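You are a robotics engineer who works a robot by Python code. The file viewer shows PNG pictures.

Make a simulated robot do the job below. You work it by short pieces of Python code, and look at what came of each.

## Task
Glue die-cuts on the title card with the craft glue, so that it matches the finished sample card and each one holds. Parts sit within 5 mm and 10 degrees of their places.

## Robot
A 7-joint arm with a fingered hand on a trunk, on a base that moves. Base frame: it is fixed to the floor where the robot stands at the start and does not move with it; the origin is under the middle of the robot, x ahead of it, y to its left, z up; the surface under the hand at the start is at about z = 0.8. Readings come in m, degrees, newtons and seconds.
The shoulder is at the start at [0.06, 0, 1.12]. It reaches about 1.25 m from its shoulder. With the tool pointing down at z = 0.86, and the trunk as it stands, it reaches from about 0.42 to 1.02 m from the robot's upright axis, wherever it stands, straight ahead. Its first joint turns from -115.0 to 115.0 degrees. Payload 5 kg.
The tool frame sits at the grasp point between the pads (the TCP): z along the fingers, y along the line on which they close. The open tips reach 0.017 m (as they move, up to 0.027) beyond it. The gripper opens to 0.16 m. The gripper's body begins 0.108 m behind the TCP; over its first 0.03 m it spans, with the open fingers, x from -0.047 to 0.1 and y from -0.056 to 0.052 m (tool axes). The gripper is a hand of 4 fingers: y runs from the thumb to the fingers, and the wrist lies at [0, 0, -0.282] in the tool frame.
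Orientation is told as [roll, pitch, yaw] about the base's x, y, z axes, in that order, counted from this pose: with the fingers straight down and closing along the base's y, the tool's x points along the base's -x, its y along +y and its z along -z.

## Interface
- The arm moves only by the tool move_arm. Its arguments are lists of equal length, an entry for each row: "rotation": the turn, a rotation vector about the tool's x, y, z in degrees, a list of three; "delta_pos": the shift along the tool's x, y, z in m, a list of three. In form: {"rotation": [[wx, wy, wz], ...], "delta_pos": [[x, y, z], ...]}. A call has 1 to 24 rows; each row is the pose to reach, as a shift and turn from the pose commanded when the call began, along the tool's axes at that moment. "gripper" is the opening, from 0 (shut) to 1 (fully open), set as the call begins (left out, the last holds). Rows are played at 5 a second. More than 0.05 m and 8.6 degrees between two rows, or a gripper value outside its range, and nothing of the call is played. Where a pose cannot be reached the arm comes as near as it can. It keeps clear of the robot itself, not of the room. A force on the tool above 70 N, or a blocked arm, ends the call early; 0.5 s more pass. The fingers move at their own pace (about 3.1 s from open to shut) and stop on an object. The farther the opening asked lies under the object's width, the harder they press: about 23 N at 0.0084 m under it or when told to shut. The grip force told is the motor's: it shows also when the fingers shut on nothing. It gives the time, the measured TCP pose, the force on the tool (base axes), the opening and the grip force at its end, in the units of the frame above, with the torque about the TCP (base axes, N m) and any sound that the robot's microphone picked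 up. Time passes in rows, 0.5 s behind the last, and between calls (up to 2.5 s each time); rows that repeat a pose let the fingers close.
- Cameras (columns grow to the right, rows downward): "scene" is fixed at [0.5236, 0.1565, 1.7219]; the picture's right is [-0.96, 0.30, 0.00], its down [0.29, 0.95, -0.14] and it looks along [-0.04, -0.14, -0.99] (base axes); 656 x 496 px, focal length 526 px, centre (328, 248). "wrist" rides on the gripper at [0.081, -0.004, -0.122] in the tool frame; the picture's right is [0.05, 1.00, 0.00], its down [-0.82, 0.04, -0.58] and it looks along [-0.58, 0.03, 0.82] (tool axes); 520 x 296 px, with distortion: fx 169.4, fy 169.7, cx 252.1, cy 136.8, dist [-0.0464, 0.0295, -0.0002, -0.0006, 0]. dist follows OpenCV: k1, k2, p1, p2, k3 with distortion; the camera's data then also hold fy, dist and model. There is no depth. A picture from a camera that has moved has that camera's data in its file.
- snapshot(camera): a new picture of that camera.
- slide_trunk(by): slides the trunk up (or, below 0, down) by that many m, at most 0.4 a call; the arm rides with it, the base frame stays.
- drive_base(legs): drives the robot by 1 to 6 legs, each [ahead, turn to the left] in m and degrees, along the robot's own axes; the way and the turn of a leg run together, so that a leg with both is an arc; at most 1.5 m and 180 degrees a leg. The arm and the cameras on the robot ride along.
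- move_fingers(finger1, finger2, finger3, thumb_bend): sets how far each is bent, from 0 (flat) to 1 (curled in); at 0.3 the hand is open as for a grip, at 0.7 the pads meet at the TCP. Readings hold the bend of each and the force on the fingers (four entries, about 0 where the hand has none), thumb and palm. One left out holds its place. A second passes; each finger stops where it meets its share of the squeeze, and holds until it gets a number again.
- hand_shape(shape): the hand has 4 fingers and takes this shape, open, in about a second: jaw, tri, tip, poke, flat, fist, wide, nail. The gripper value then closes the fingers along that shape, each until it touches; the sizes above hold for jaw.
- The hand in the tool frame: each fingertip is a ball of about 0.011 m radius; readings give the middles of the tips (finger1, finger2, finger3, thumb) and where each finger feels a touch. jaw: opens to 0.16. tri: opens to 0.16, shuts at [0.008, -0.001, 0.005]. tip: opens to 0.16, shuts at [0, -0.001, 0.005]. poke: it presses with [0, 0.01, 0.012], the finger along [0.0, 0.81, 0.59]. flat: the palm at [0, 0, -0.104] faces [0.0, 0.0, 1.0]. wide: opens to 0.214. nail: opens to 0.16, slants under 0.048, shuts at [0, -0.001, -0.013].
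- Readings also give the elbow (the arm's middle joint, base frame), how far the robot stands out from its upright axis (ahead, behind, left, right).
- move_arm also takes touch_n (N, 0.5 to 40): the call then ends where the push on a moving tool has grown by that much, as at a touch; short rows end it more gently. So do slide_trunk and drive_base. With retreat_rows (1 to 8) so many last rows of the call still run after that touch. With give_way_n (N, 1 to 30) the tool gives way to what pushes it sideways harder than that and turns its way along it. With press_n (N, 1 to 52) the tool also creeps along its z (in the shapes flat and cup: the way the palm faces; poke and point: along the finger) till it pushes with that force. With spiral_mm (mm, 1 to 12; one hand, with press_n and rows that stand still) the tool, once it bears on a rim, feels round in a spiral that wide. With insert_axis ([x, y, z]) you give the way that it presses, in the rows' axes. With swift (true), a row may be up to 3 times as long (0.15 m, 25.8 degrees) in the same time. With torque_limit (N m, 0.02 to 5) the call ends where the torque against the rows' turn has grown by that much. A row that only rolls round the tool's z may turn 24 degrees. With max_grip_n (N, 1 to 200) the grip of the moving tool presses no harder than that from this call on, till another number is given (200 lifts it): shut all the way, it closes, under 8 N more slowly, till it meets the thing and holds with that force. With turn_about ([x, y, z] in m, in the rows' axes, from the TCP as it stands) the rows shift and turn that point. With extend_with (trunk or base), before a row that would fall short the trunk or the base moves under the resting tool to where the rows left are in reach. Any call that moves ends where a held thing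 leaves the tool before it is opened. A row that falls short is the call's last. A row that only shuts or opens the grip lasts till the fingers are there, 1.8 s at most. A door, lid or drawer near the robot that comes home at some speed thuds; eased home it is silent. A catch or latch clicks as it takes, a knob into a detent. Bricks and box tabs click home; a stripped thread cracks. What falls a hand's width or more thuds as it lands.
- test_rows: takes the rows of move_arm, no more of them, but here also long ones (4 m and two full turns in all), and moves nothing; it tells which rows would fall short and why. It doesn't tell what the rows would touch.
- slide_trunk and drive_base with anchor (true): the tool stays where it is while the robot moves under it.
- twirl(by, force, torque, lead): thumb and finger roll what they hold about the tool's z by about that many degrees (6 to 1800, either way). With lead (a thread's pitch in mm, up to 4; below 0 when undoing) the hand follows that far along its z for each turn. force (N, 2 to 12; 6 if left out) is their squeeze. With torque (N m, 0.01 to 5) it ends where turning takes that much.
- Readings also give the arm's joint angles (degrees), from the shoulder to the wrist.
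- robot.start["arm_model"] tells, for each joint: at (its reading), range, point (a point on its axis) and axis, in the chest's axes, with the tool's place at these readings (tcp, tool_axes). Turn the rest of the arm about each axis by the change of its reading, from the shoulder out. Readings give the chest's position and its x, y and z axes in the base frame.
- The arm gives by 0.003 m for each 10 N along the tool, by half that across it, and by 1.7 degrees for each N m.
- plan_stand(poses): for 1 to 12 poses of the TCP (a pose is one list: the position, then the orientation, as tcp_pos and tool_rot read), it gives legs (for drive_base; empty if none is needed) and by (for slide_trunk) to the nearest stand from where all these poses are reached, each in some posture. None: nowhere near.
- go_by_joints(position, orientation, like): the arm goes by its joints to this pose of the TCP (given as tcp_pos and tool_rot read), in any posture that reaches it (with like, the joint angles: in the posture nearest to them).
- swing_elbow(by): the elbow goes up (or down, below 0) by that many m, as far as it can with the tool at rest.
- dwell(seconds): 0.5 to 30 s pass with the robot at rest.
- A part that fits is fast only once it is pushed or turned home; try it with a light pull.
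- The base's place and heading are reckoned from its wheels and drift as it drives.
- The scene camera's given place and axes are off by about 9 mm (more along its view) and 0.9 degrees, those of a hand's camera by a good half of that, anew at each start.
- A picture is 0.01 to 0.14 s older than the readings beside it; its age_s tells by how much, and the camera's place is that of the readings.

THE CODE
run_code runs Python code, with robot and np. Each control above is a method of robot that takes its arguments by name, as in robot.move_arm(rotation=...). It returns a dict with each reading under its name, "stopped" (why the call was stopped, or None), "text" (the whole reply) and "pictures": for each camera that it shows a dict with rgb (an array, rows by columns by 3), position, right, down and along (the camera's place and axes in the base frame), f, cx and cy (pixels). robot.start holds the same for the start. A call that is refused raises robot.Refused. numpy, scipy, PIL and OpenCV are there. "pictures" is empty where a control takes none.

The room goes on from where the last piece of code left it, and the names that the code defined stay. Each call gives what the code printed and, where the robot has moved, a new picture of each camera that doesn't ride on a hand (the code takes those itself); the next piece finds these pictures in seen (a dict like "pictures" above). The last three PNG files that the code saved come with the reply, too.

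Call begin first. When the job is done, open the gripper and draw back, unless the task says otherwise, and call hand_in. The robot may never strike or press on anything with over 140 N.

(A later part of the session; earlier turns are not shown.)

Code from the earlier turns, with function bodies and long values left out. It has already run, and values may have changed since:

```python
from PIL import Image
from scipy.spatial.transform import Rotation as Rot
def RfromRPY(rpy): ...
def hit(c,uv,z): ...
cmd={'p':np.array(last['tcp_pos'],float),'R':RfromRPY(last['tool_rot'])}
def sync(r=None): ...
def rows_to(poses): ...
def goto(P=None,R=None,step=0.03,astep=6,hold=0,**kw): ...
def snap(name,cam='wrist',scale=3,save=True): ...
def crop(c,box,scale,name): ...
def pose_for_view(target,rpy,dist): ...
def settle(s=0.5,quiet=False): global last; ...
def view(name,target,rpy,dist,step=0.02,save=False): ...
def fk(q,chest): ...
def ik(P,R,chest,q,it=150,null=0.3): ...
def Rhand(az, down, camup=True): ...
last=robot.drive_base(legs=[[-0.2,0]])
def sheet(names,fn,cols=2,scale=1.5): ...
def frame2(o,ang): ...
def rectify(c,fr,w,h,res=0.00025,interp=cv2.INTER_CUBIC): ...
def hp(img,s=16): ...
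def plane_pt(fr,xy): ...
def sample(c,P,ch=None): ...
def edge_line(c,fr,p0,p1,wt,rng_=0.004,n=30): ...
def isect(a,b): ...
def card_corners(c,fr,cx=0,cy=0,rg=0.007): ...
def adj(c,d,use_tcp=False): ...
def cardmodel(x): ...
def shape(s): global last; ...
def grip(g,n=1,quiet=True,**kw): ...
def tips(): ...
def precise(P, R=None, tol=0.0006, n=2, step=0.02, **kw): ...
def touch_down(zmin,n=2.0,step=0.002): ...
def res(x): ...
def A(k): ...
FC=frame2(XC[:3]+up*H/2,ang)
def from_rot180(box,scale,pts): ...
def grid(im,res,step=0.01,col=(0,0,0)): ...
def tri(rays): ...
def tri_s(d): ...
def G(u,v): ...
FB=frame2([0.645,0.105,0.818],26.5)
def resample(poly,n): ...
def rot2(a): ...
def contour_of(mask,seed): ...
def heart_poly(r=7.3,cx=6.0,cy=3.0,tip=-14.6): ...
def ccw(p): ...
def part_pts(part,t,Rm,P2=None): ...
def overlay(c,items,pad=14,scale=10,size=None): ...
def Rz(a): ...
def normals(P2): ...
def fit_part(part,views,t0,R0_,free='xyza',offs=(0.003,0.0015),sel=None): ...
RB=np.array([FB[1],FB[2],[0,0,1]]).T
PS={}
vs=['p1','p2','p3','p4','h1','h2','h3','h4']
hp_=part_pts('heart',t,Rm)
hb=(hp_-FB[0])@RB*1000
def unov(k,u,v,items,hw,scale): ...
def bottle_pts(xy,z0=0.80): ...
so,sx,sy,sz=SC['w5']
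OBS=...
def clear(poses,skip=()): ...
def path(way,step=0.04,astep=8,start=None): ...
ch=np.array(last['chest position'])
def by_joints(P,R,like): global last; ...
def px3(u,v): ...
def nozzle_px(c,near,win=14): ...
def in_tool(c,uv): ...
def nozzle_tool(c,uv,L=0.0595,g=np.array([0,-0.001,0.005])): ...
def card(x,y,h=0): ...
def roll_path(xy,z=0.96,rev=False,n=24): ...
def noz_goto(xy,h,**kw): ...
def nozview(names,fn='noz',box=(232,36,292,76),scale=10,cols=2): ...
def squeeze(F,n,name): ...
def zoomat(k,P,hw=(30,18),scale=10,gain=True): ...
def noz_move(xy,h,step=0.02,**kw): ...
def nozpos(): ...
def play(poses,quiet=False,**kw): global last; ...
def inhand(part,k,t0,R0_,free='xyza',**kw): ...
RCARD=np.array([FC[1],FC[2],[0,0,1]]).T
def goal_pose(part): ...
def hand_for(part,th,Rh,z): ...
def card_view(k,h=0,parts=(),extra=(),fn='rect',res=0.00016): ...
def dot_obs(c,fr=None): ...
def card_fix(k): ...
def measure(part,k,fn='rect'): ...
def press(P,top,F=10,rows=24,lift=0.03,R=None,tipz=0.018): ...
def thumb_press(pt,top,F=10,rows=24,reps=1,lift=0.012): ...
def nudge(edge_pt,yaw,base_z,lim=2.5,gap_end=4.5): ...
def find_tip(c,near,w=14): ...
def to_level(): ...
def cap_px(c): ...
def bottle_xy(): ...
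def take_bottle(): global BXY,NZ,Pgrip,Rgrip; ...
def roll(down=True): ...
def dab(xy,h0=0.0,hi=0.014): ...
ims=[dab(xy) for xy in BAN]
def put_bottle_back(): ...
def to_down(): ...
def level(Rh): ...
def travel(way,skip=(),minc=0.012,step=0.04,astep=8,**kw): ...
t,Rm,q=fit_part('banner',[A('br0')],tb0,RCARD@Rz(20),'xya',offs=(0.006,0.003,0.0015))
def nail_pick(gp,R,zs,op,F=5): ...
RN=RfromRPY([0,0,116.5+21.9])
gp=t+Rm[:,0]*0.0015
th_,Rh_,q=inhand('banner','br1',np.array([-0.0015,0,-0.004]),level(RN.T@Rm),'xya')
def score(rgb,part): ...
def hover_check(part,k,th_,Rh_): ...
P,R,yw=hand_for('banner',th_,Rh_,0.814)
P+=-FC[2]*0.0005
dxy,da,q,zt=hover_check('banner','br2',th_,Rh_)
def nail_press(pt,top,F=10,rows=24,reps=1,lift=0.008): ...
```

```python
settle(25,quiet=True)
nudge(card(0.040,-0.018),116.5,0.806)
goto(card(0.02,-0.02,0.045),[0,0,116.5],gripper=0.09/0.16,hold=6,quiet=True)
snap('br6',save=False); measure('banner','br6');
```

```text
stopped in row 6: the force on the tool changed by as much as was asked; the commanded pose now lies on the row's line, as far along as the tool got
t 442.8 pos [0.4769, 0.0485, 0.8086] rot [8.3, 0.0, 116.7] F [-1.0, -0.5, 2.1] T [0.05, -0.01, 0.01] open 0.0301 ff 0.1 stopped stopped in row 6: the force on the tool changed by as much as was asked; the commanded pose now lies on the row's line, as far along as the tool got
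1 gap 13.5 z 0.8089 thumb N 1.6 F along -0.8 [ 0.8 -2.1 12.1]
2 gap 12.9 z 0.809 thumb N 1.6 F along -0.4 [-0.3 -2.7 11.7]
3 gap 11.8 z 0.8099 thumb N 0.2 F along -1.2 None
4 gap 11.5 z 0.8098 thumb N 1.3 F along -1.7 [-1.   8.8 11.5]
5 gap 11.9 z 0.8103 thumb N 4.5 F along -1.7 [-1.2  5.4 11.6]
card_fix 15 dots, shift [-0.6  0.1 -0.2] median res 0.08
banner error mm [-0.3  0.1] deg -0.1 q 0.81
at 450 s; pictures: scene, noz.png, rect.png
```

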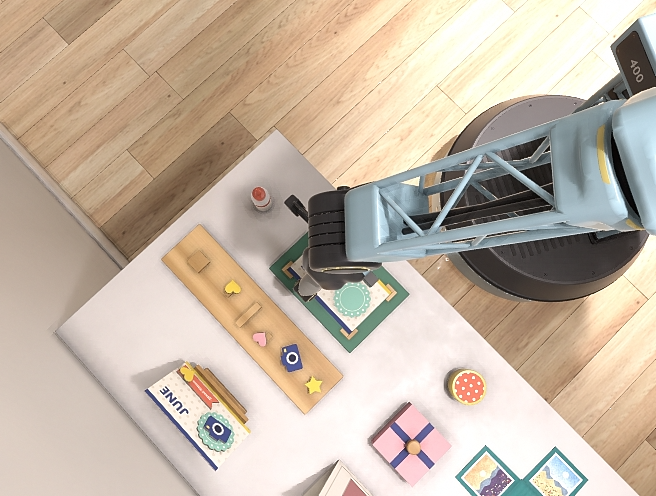

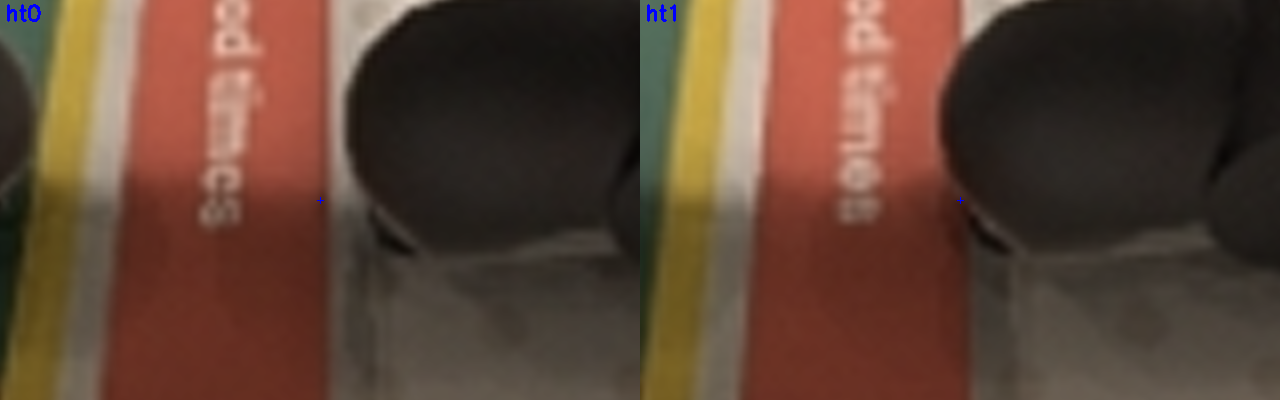

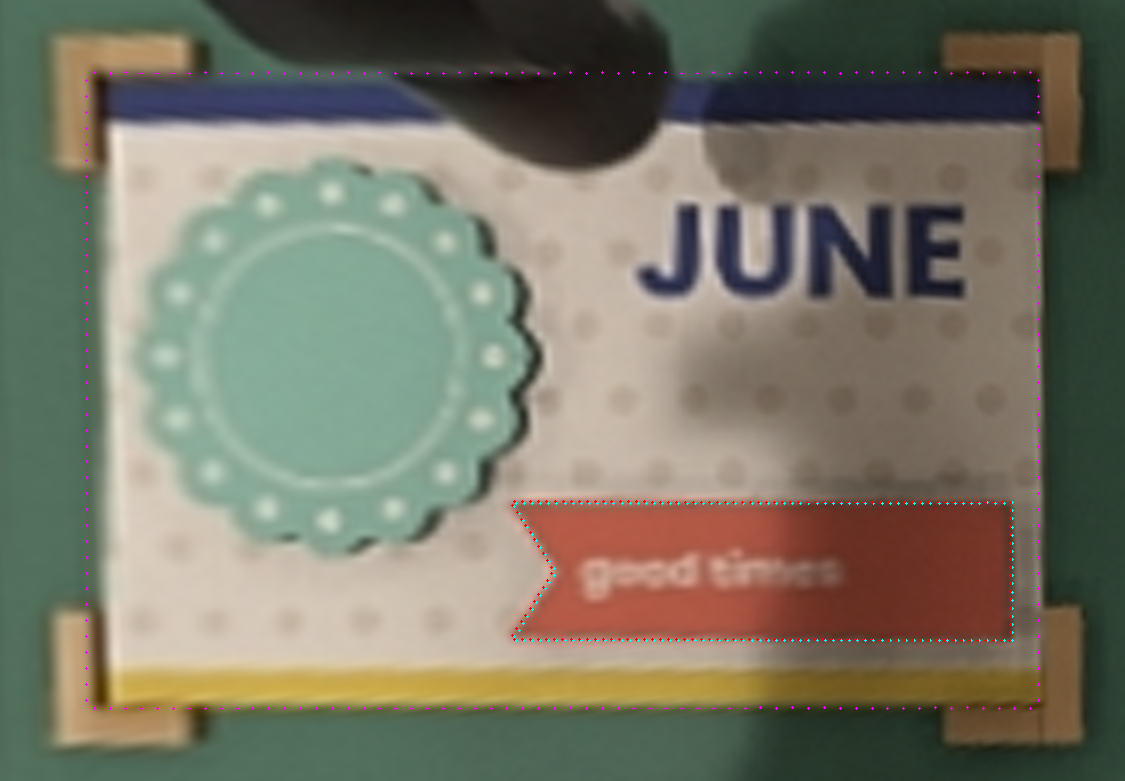

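```python
tc_,Rc_=PS['camera']; ac=np.degrees(np.arctan2(Rc_[1,0],Rc_[0,0])); YC=ac+180; print(YC)
print(last['joint angles'])
sync()
ps=path([([0.50,0.12,0.90],[0,0,110]),([tc_[0],tc_[1],0.88],[0,0,YC]),([tc_[0],tc_[1],0.8135],[0,0,YC])],step=0.03)
print(robot.test_rows(**rows_to(ps))['text'],clear(ps))
q,e,pts=ik(np.r_[tc_[:2],0.8135],RfromRPY([0,0,YC]),ch,last['joint angles']); print(q.round(),e,pts[3])
```

```text
88.1665212825148
[-26.1, 39.0, -24.7, 111.1, 26.5, 35.9, 137.9]
every row is in reach
fingertips at the last pose, as now bent (base frame): [[0.472, 0.172, 0.829], [0.543, 0.2, 0.809], [0.474, 0.232, 0.829], [0.655, 0.196, 0.811]] {'bottle': np.float64(0.093), 'sample': np.float64(0.0), 'gift': np.float64(0.074), 'round': np.float64(0.112)}
[-55.  81. -76.  87.  80.  77. 153.] 7.550504420732329e-16 [0.1861 0.3808 1.1899]
at 450 s; pictures: scene
```

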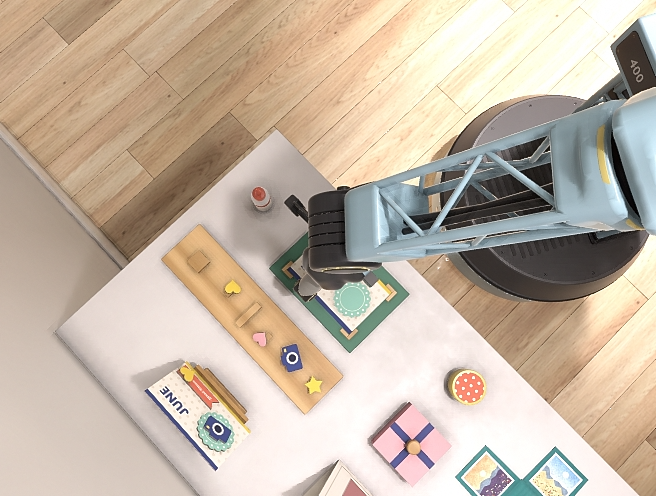

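```python
BOXES=[((-.05,-.056,-.167),(.05,.135,-.09)),((-.05,0.0,-.1),(.05,.135,.017)),((-.025,-.106,-.167),(.025,0,-.03)),((-.018,-.075,-.03),(.018,0,.017)),((0,-.04,-.18),(.11,.04,-.10)),((-.07,-.07,-.36),(.07,.07,-.167))]
nh=np.r_[sz[:2],0]/np.linalg.norm(sz[:2])
OBS['sample']=np.array([so+sx*a+sy*b+sz*0.006 for a in np.linspace(-.077,.077,9) for b in np.linspace(-.051,.051,5)]+[np.r_[(so+nh*0.042+sx*a)[:2],z] for a in np.linspace(-.06,.06,7) for z in (0.81,0.838)])
print(clear(ps))
RCm=RfromRPY([0,0,YC])
travel([([0.50,0.12,0.90],[0,0,110]),([tc_[0],tc_[1],0.88],RCm),([tc_[0],tc_[1],0.845],RCm)],step=0.025,astep=5,gripper=0.036/0.16,hold=0) if False else travel([([0.50,0.12,0.90],[0,0,110]),([tc_[0],tc_[1],0.88],RCm),([tc_[0],tc_[1],0.845],RCm)],step=0.025,astep=5,gripper=0.036/0.16)
settle(); print(last['joint angles'],last['fingertips'])
c=snap('cp0')
t,Rm,q=fit_part('camera',[A('cp0')],tc_,Rc_,'xya'); print(t,tc_,np.degrees(np.arctan2(Rm[1,0],Rm[0,0])),q)
Image.fromarray(overlay(A('cp0'),[part_pts('camera',t,Rm)],scale=10)).save('ov.png')
```

```text
{'bottle': np.float64(0.093), 'sample': np.float64(0.008), 'gift': np.float64(0.074), 'round': np.float64(0.112)}
t 452.4 pos [0.5977, 0.1974, 0.8458] rot [-0.1, -0.2, 88.2] F [-0.6, 0.3, -0.4] T [-0.01, 0.01, 0.02] open 0.0359 ff 0.0 stopped None
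t 452.9 pos [0.598, 0.1974, 0.8456] rot [-0.3, -0.2, 88.0] F [0.5, -0.9, 1.2] T [0.0, 0.02, -0.01] open 0.0359 ff 0.0 stopped None
[-40.5, 55.0, -39.9, 87.3, 41.4, 52.8, 168.7] [[0.0304, 0.1255, -0.0144], [-0.0006, 0.028, -0.0107], [-0.03, 0.1227, -0.0136], [-0.0001, -0.0314, -0.0143]]
[0.5992 0.1979 0.818 ] [0.6003 0.1978 0.818 ] -91.57734190118174 0.6336914168275756
at 453 s; pictures: scene, cp0.png, ov.png
```

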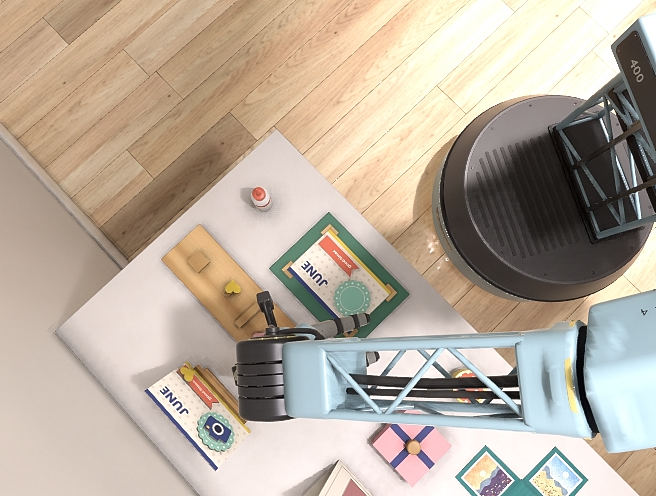

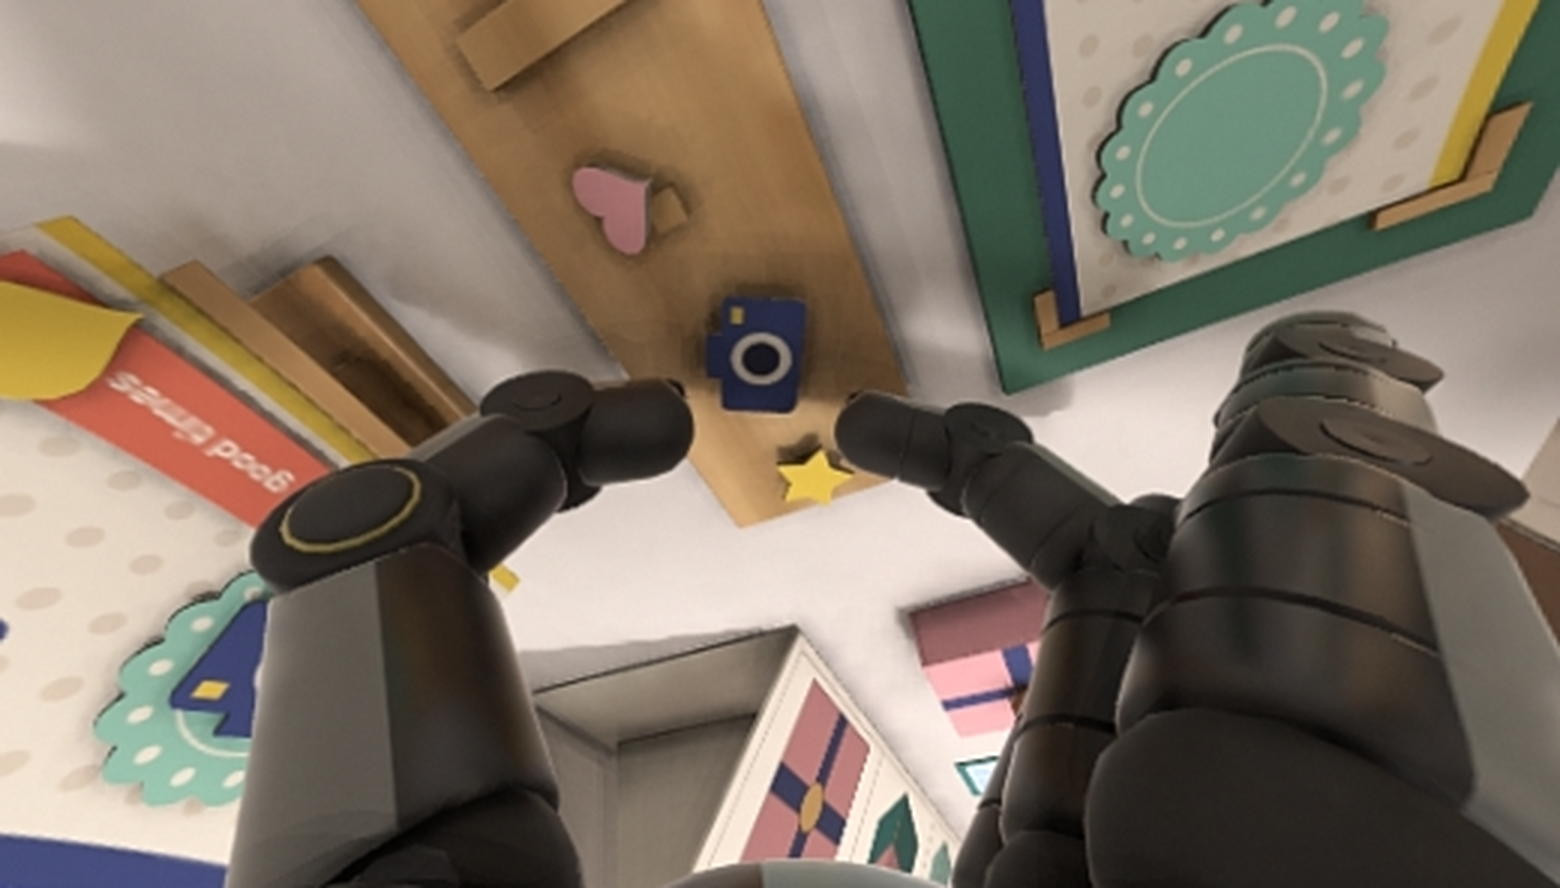

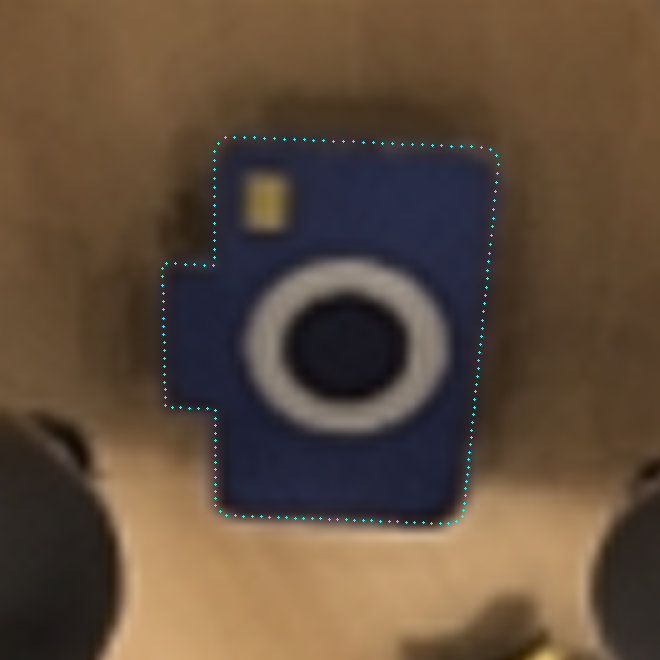

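```python
tcn=(t+tc_)/2; Rcn=Rm
gp=tcn+Rcn[:,1]*0.0025+RCm[:,1]*0.0012
sync(); goto([gp[0],gp[1],0.826],RCm,gripper=0.040/0.16,step=0.01,hold=1)
sync(); goto([gp[0],gp[1],0.814],RCm,step=0.004,touch_n=2.2); print(last.get('touch'))
if not last['stopped'] and abs(last['tcp_pos'][2]-0.8138)>0.0009:
    sync(); goto([gp[0],gp[1],0.8138],RCm)
c=snap('cp1',save=False)
th_,Rh_,q=inhand('camera','cp1',RCm.T@(tcn-np.array(last['tcp_pos'])),RCm.T@Rcn,'xyza'); print('before grip',th_,q)
grip(0.016/0.16,7,quiet=False,max_grip_n=5); print(last['fingertips'],last.get('touch'),last['finger forces'])
snap('cp2',save=False)
goto(cmd['p']+[0,0,0.008],step=0.003); print(last['fingertips'],last.get('touch'),last['finger forces'])
c=snap('cp3')
th_,Rh_,q=inhand('camera','cp3',np.array([0,0.001,-0.0045]),RCm.T@Rcn,'xyzapq'); print(th_,Rh_,q)
```

```text
t 453.7 pos [0.6013, 0.1979, 0.8265] rot [-0.2, -0.2, 88.0] F [-0.2, 1.5, 0.3] T [0.02, 0.0, -0.01] open 0.038 ff 0.0 stopped None
t 454.9 pos [0.6012, 0.1983, 0.8141] rot [-0.1, 0.3, 88.1] F [0.1, -0.1, 0.4] T [0.01, 0.0, 0.01] open 0.038 ff 0.1 stopped None
None
before grip [-0.0001  0.0015 -0.0033] 0.7115189043901874
t 457.6 pos [0.6011, 0.197, 0.8147] rot [0.3, 0.5, 88.5] F [-0.7, 0.0, 1.6] T [-0.03, 0.17, -0.09] open 0.0221 ff 5.9 stopped None
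[[0.0302, 0.1033, -0.0005], [-0.0008, 0.0204, -0.0119], [-0.0303, 0.102, 0.0016], [0.0002, -0.0251, -0.0134]] [[0.0301, 0.103, 0.009], [-0.0008, 0.0133, -0.0033], None, [-0.0008, -0.0159, -0.0036]] [1.5, 4.4, 0.0, 0.0, 6.4, 0.1]
t 458.7 pos [0.6008, 0.198, 0.8221] rot [-0.1, 0.3, 88.7] F [0.1, 0.0, 0.1] T [-0.05, -0.04, -0.02] open 0.0221 ff 5.1 stopped None
[[0.03, 0.101, 0.0017], [-0.0008, 0.0204, -0.0119], [-0.0302, 0.101, 0.0019], [0.0002, -0.0251, -0.0134]] [None, [-0.0023, 0.0145, -0.0028], None, [0.0007, -0.0171, -0.0036]] [0.0, 4.4, 0.0, 0.0, 6.4, 0.0]
[-0.0009  0.001  -0.0022] [[ 0.9998 -0.0005 -0.0216]
 [-0.0001 -0.9998  0.0184]
 [-0.0216 -0.0184 -0.9996]] 0.5686053701474678
at 459 s; pictures: scene, cp3.png, ov.png
```

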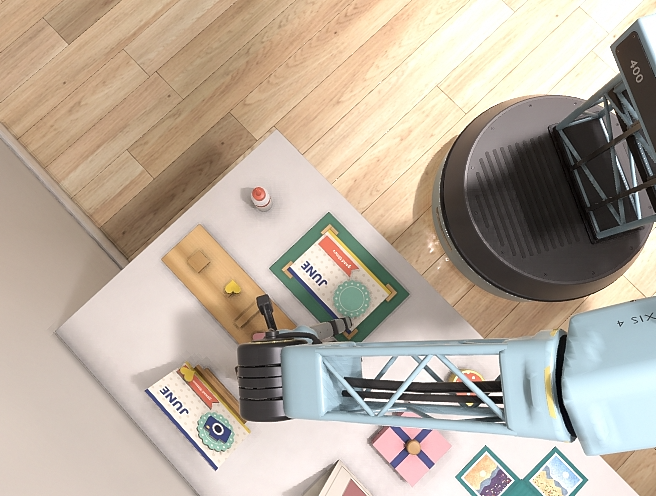

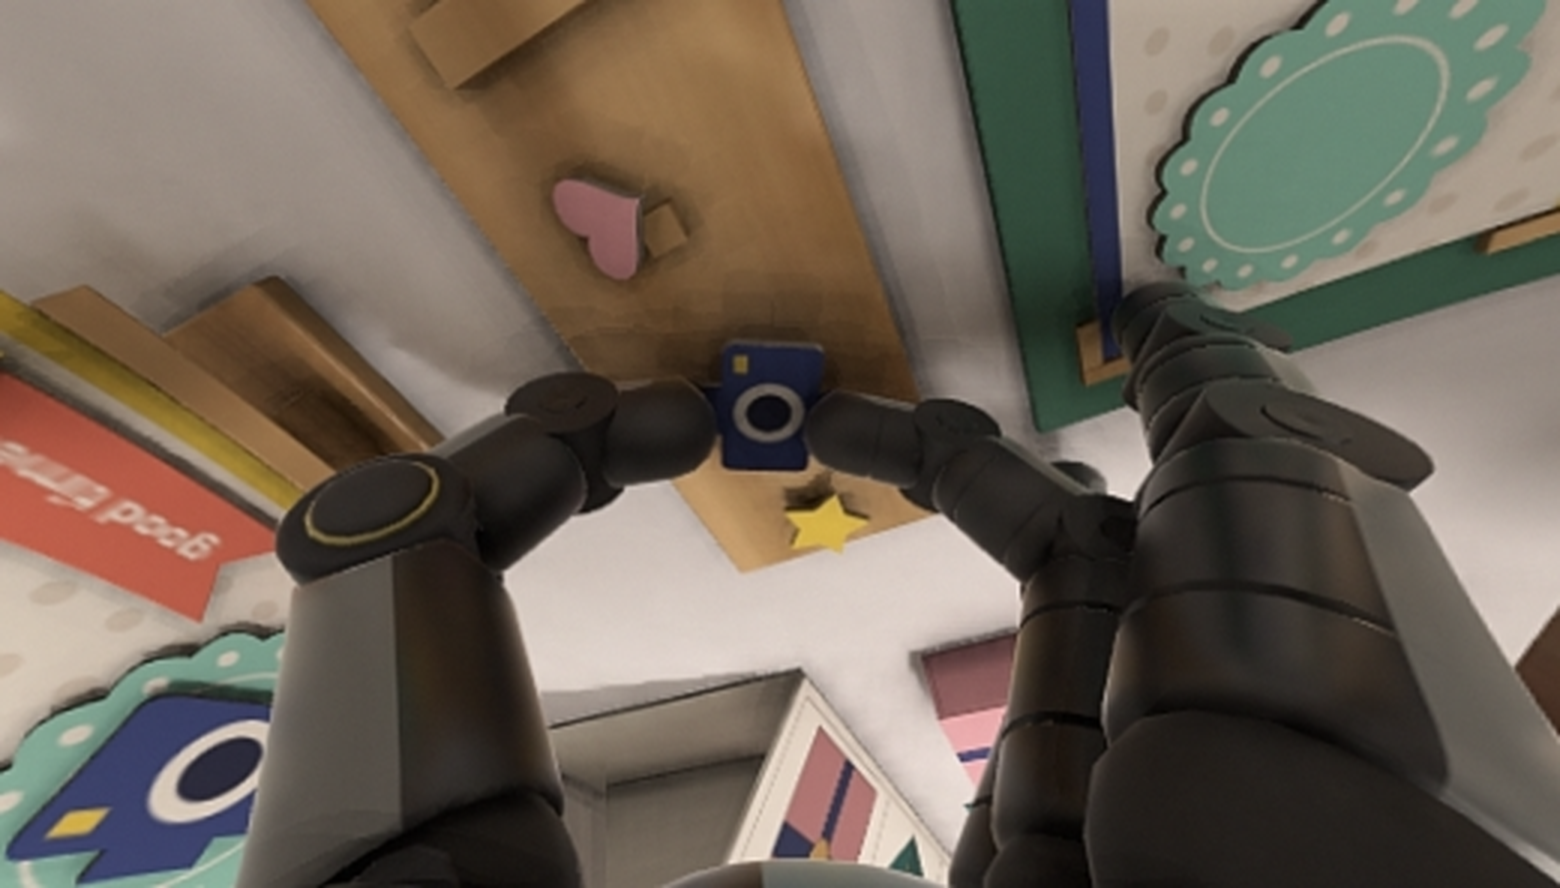

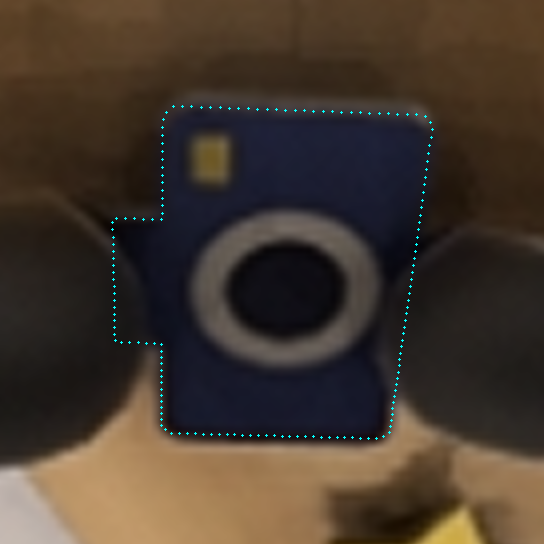

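```python
print('table edge',[(RCARD.T@(hit(A('k2'),uv,0.8)-FC[0]))[:2] for uv in [(200,63),(330,68)]])
ST=card(-0.140,-0.050); ST[2]=0.80
RS=RfromRPY([0,0,131.5])
sync()
travel([(cmd['p']+[0,0,0.025],None),([0.52,0.205,0.847],[0,0,110]),([ST[0],ST[1],0.84],RS),([ST[0],ST[1],0.808],RS)],step=0.015,astep=4,minc=0.005)
print(last.get('touch'),last['opening'],last['joint angles'])
sync(); goto([ST[0],ST[1],0.803],RS,quiet=True)
play([(cmd['p'].copy(),cmd['R'])]*4,press_n=3); print(last.get('touch'),last['finger forces'])
grip(0.034/0.16,2,quiet=False)
goto(cmd['p']+[0,0,0.03],step=0.008)
c=snap('cs0')
t,Rm,q=fit_part('camera',[A('cs0')],ST+[0,0,0.003],RCARD@Rz(15),'xya'); print(RCARD.T@(t-FC[0]),np.degrees(Rot.from_matrix(RCARD.T@Rm).as_rotvec()),q)
PS['camera']=(t,Rm)
Image.fromarray(overlay(A('cs0'),[part_pts('camera',t,Rm)],scale=10)).save('ov.png')
```

```text
table edge [array([ 0.0796, -0.1051]), array([-0.0937, -0.1055])]
t 463.2 pos [0.3784, 0.2031, 0.8088] rot [0.2, -0.3, 131.1] F [-0.7, -0.5, 0.0] T [0.0, 0.01, 0.02] open 0.0219 ff 4.7 stopped None
[None, [-0.0009, 0.013, -0.0029], None, [-0.0004, -0.0173, -0.0039]] 0.0219 [-44.0, 39.3, -26.8, 120.7, 37.3, 28.5, 127.4]
t 464.9 pos [0.3815, 0.2029, 0.7995] rot [-0.1, 0.2, 131.6] F [0.0, 0.3, -0.2] T [-0.02, 0.01, 0.03] open 0.0219 ff 4.5 stopped None
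[None, [-0.0008, 0.0134, -0.0017], None, [-0.0002, -0.0172, -0.0039]] [0.0, 4.4, 0.1, 0.0, 7.9, 0.0]
t 466.8 pos [0.3815, 0.2028, 0.7996] rot [-0.1, 0.2, 131.6] F [0.2, 0.0, 0.0] T [0.0, 0.01, -0.01] open 0.0342 ff 0.0 stopped None
t 468.1 pos [0.382, 0.2003, 0.8301] rot [-0.2, 0.2, 131.6] F [-0.9, 0.0, -0.2] T [0.02, -0.01, -0.02] open 0.0344 ff 0.0 stopped None
[-0.1383 -0.0489 -0.0029] [ 0.      0.     14.5762] 0.45557538751805937
at 468 s; pictures: scene, cs0.png, ov.png
```

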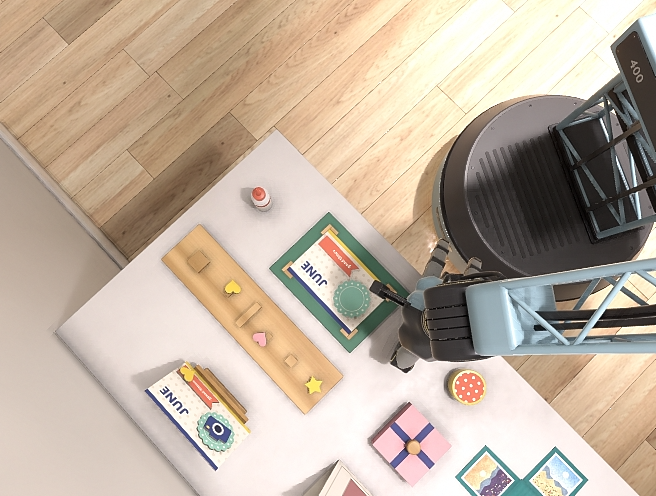

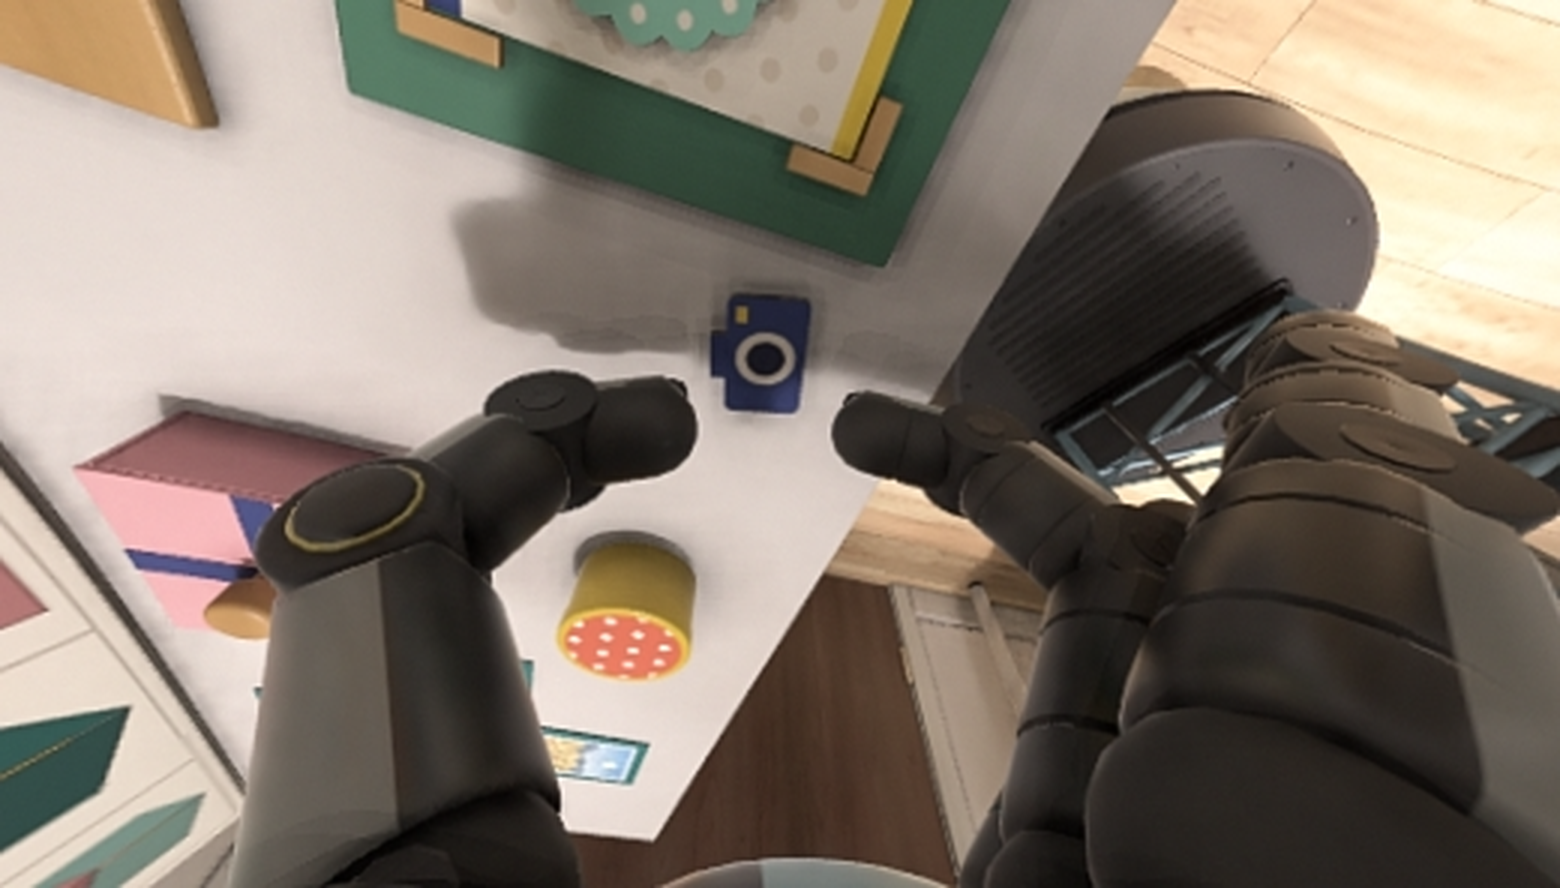

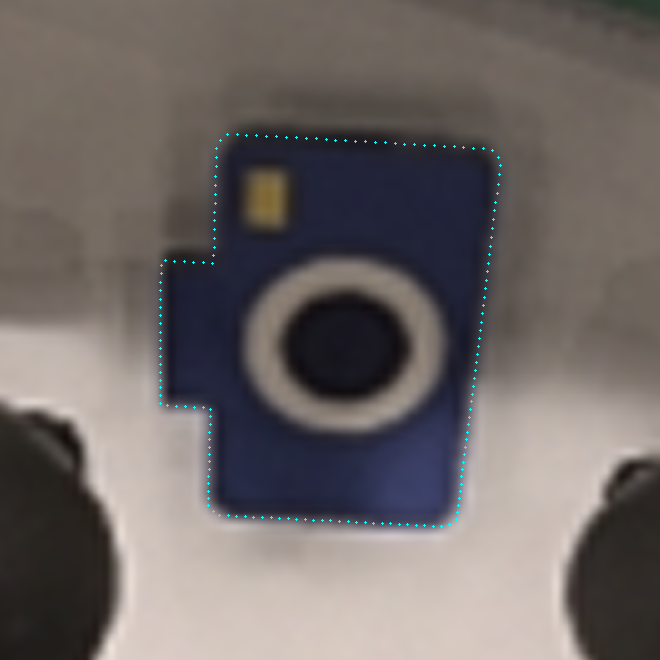

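```python
def bd(x,y,z=0.808): P=plane_pt(FB,[x,y]); P[2]=z; return P
sync()
travel([(cmd['p']+[0,0,0.07],None),([0.56,0.12,0.92],[0,0,120]),(bd(0.047,0.0,0.90),[0,0,116.5]),(bd(0.062,0.0,0.85),[0,0,116.5])],step=0.03,gripper=0.07/0.16,minc=0.01); settle()
print(last['joint angles']); snap('h5',save=False)
travel([(bd(0.030,0.0,0.85),[0,15,116.5])],step=0.02,minc=0.01); settle(); snap('h6',save=False)
travel([(bd(0.11,0.0,0.845),[0,-15,116.5])],step=0.02,minc=0.01); settle(); snap('h7',save=False)
t,Rm=PS['heart']
vs=['h5','h6','h7','bp6','bp4']
t,Rm,q=fit_part('heart',[A(k) for k in vs[:3]],t,Rm,'xyzapq',offs=(0.003,0.002,0.002))
PS['heart']=(t,Rm); print(RB.T@(t-FB[0]),RB.T@Rm,q,'tilt',np.degrees(np.arccos(Rm[2,2])))
hp_=part_pts('heart',t,Rm); hb=(hp_-FB[0])@RB*1000+[0,0,818]; print(hb[::8].round(1))
ims=[overlay(A(k),[hp_],size=26) for k in vs]+[np.zeros((520,520,3),np.uint8)]
Image.fromarray(np.vstack([np.hstack(ims[:3]),np.hstack(ims[3:])])).save('hov.png')
Image.fromarray(np.hstack([grid(rectify(A(k),frame2(bd(0.047,0,0.815),26.5),0.07,0.07,res=0.000125)[0],0.000125,0.005) for k in ['h5','h6','h7']])).save('rect.png')
```

```text
Traceback (most recent call last):
  File "code70", line 4, in <module>
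    travel([(cmd['p']+[0,0,0.07],None),([0.56,0.12,0.92],[0,0,120]),(bd(0.047,0.0,0.90),[0,0,116.5]),(bd(0.062,0.0,0.85),[0,0,116.5])],step=0.03,gripper=0.07/0.16,minc=0.01); settle()
    ~~~~~~^^^^^^^^^^^^^^^^^^^^^^^^^^^^^^^^^^^^^^^^^^^^^^^^^^^^^^^^^^^^^^^^^^^^^^^^^^^^^^^^^^^^^^^^^^^^^^^^^^^^^^^^^^^^^^^^^^^^^^^^^^^^^^^^^^^^^^^^^^^^^^^^^^^^^^^^^^^^^^^^^^^
  File "code61", line 4, in travel
    if min(cl.values())<minc: raise RuntimeError('too near: %s'%cl)
                              ^^^^^^^^^^^^^^^^^^^^^^^^^^^^^^^^^^^^^
RuntimeError: too near: {'bottle': np.float64(0.0), 'sample': np.float64(0.04), 'gift': np.float64(0.034), 'round': np.float64(0.059)}
at 468 s; pictures: none, as the robot has not moved
```

```python
YH=101.5
travel([(cmd['p']+[0,0,0.07],None),([0.56,0.12,0.92],[0,0,115]),(bd(0.047,0.0,0.90),[0,0,YH]),(bd(0.055,0.0,0.85),[0,0,YH])],step=0.03,gripper=0.07/0.16,minc=0.01); settle()
print(last['joint angles']); snap('h5',save=False)
travel([(bd(0.030,0.0,0.855),[0,15,YH])],step=0.02,minc=0.01); settle(); snap('h6',save=False)
travel([(bd(0.06,0.05,0.90),[0,0,YH]),(bd(0.11,0.045,0.875),[0,-15,YH])],step=0.02,minc=0.01); settle(); snap('h7',save=False)
t,Rm=PS['heart']
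vs=['h5','h6','h7','bp6','bp4']
t,Rm,q=fit_part('heart',[A(k) for k in vs[:3]],t,Rm,'xyzapq',offs=(0.003,0.002,0.002))
PS['heart']=(t,Rm); print(RB.T@(t-FB[0]),RB.T@Rm,q,'tilt',np.degrees(np.arccos(Rm[2,2])))
hp_=part_pts('heart',t,Rm); hb=(hp_-FB[0])@RB*1000+[0,0,818]; print(hb[::8].round(1))
ims=[overlay(A(k),[hp_],size=26) for k in vs]+[np.zeros((520,520,3),np.uint8)]
Image.fromarray(np.vstack([np.hstack(ims[:3]),np.hstack(ims[3:])])).save('hov.png')
Image.fromarray(np.hstack([grid(rectify(A(k),frame2(bd(0.047,0,0.815),26.5),0.07,0.07,res=0.000125)[0],0.000125,0.005) for k in ['h5','h6','h7']])).save('rect.png')
```

```text
t 471.9 pos [0.6699, 0.0565, 0.8485] rot [0.2, -0.1, 101.7] F [-0.3, 0.7, 0.4] T [0.01, -0.02, 0.0] open 0.0701 ff 0.0 stopped None
t 472.4 pos [0.6698, 0.0568, 0.8484] rot [0.1, -0.1, 101.7] F [-0.2, 0.4, -0.1] T [0.0, 0.06, 0.01] open 0.0701 ff 0.0 stopped None
[-25.5, 58.2, -37.3, 77.2, 37.8, 57.4, 149.0]
t 473.5 pos [0.6586, 0.081, 0.8523] rot [0.1, 15.1, 101.6] F [0.3, -0.4, -0.3] T [-0.01, 0.0, 0.03] open 0.0701 ff 0.1 stopped None
t 474.0 pos [0.6585, 0.0807, 0.8524] rot [0.1, 15.1, 101.6] F [-0.5, -0.1, -0.4] T [-0.02, 0.0, -0.02] open 0.0701 ff 0.0 stopped None
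t 476.0 pos [0.7325, 0.0263, 0.8738] rot [-0.3, -15.1, 101.6] F [-0.3, 0.1, -0.2] T [0.04, -0.01, 0.05] open 0.0701 ff 0.1 stopped None
t 476.5 pos [0.7326, 0.0261, 0.8739] rot [-0.3, -15.1, 101.6] F [-0.7, 0.3, 0.6] T [0.0, -0.03, 0.0] open 0.0701 ff 0.0 stopped None
[ 0.0511 -0.0059 -0.0053] [[ 0.6471 -0.7553  0.1037]
 [ 0.7167  0.5563 -0.4205]
 [ 0.26    0.3464  0.9014]] 0.4031193145786764 tilt 25.663625397859658
[[ 39.   -5.  814.5]
 [ 37.8  -8.5 813. ]
 [ 38.7 -12.  811.2]
 [ 41.5 -14.5 809.8]
 [ 45.4 -15.1 809. ]
 [ 49.4 -14.8 808.7]
 [ 53.5 -14.6 808.4]
 [ 57.5 -14.3 808. ]
 [ 61.5 -14.  807.7]
 [ 61.7 -10.7 809.2]
 [ 61.2  -7.1 811. ]
 [ 60.6  -3.5 812.7]
 [ 60.1   0.2 814.5]
 [ 59.    3.6 816.2]
 [ 56.2   6.  817.7]
 [ 52.3   6.7 818.4]
 [ 48.6   5.3 818.2]
 [ 46.1   2.3 817.1]
 [ 45.6  -1.3 815.5]
 [ 42.1  -2.6 815.3]]
at 477 s; pictures: scene, hov.png, rect.png
```

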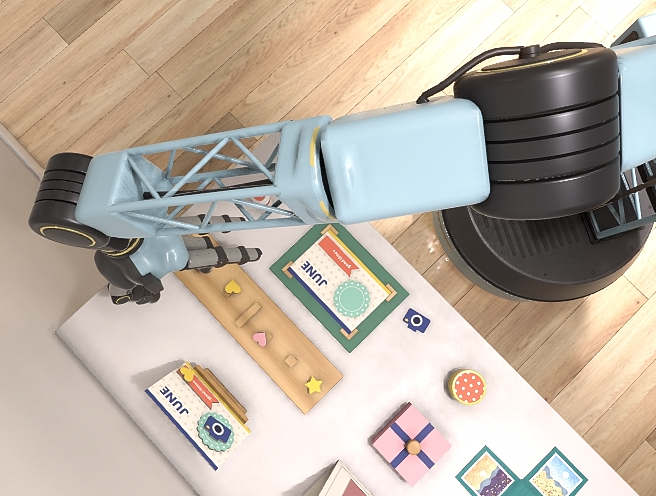

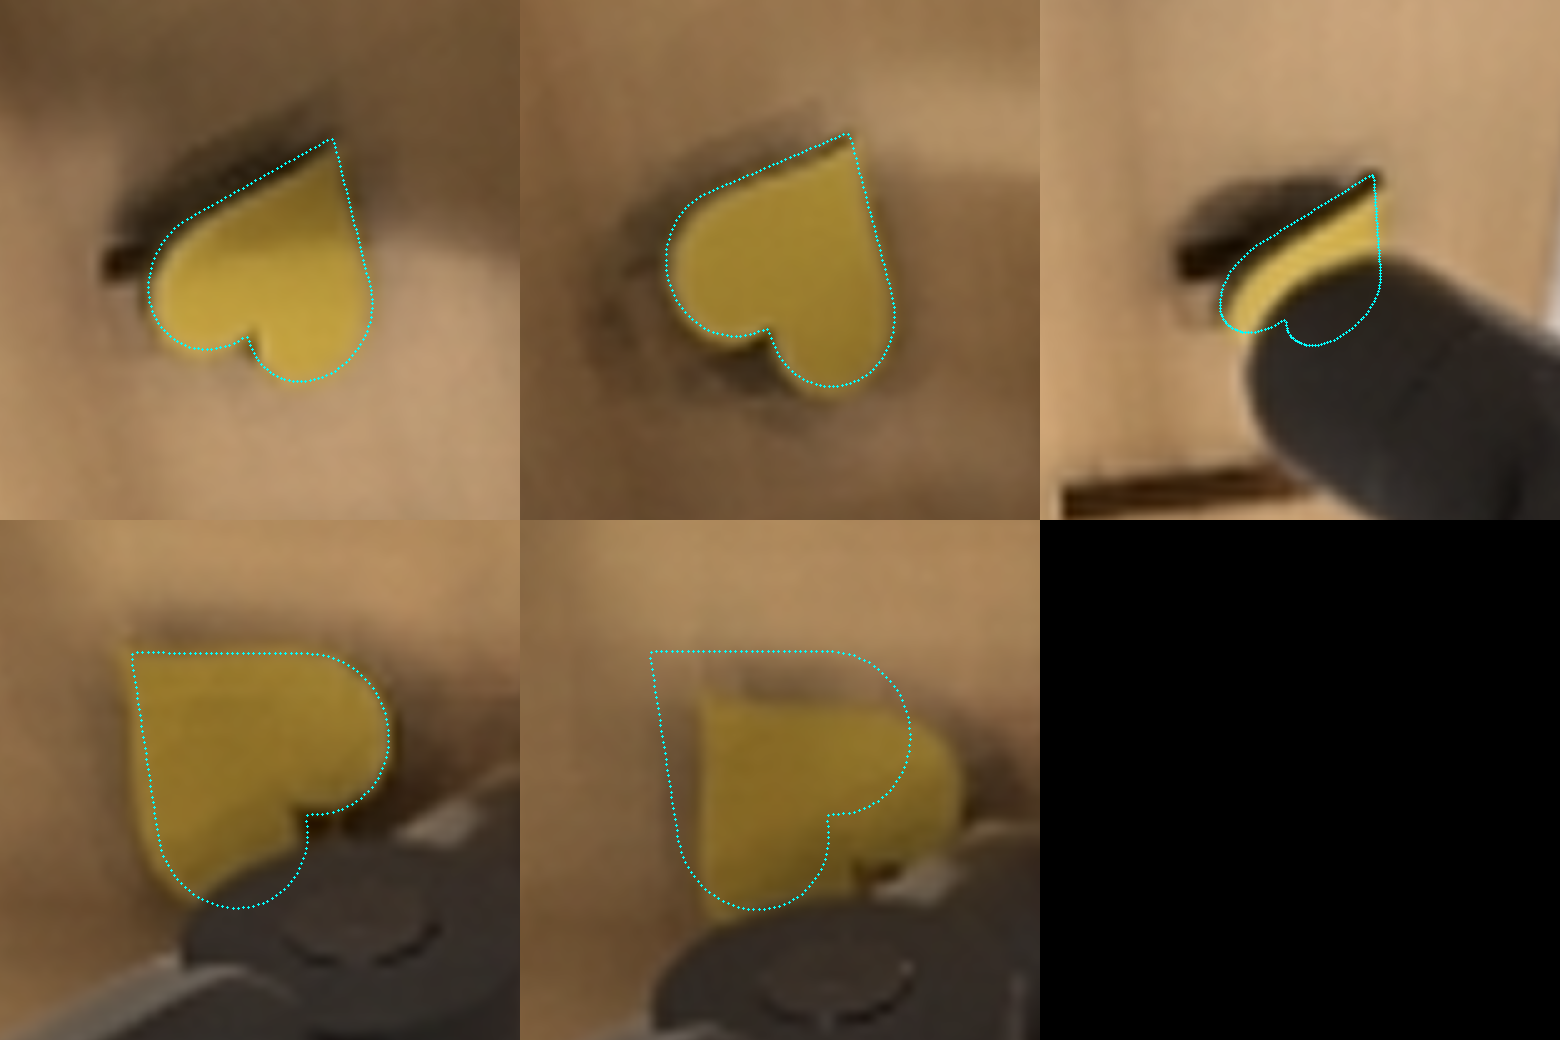

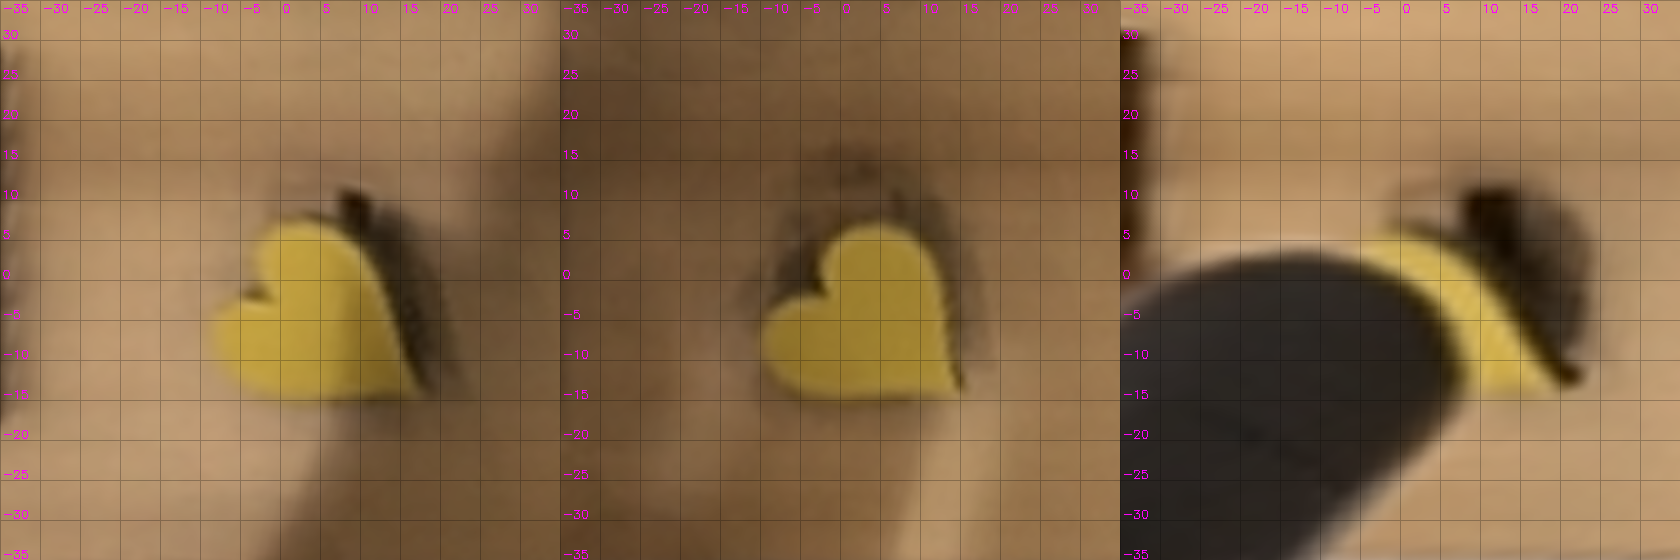

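```python
RH=RfromRPY([0,0,YH]); yd=RH[:,1]
travel([(bd(0.06,0.03,0.89),RH),(bd(0.05,0.0,0.86),RH)],step=0.02,gripper=0.042/0.16,minc=0.01,quiet=True); settle(quiet=True)
tb=np.array(last['fingertips'][3]); print(last['fingertips'])
b0=bd(0.0555,0.0225); Pp=b0-RH@tb
sync(); travel([([Pp[0],Pp[1],0.826],RH)],step=0.012,minc=0.005,quiet=True)
precise([Pp[0],Pp[1],0.817],RH,n=2,tol=0.0008,step=0.004)
ims=[]
def thumb_b(): return (RB.T@(np.array(last['tcp_pos'])+RfromRPY(last['tool_rot'])@np.array(last['fingertips'][3])-FB[0])*1000+[0,0,818]).round(1)
print(thumb_b()); snap('hp0',save=False); ims.append(zoomat('hp0',bd(0.05,-0.005,0.812),hw=(40,28),scale=8))
for i in range(3):
    goto(cmd['p']+yd*[0.007,0.005,0.004][i],step=0.002,touch_n=3,quiet=True); print(thumb_b(),last['stopped'],last.get('touch'),last['finger forces'])
    snap('hp%d'%(i+1),save=False); ims.append(zoomat('hp%d'%(i+1),bd(0.05,-0.005,0.812),hw=(40,28),scale=8))
    if last['stopped']: break
while len(ims)<4: ims.append(ims[0]*0)
Image.fromarray(np.vstack([np.hstack(ims[:2]),np.hstack(ims[2:])])).save('noz.png')
```

```text
[[0.0301, 0.1254, -0.0153], [0.0008, 0.0327, -0.0113], [-0.0302, 0.1246, -0.0151], [-0.0006, -0.0339, -0.0137]]
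t 481.7 pos [0.6569, 0.0584, 0.8163] rot [-0.1, 0.1, 101.4] F [0.5, 0.0, -0.6] T [0.0, 0.04, 0.02] open 0.0417 ff 0.1 stopped None
[ 55.2  22.7 830.1]
[ 52.9  15.9 830.8] None None [0.0, 0.0, 0.0, 0.1, 0.0, 0.0]
[ 51.8  11.3 830.4] None None [0.0, 0.1, 0.0, 0.0, 0.0, 0.0]
[ 51.5   7.4 830.3] None None [0.1, 0.1, 0.0, 0.0, 0.0, 0.0]
at 485 s; pictures: scene, noz.png
```

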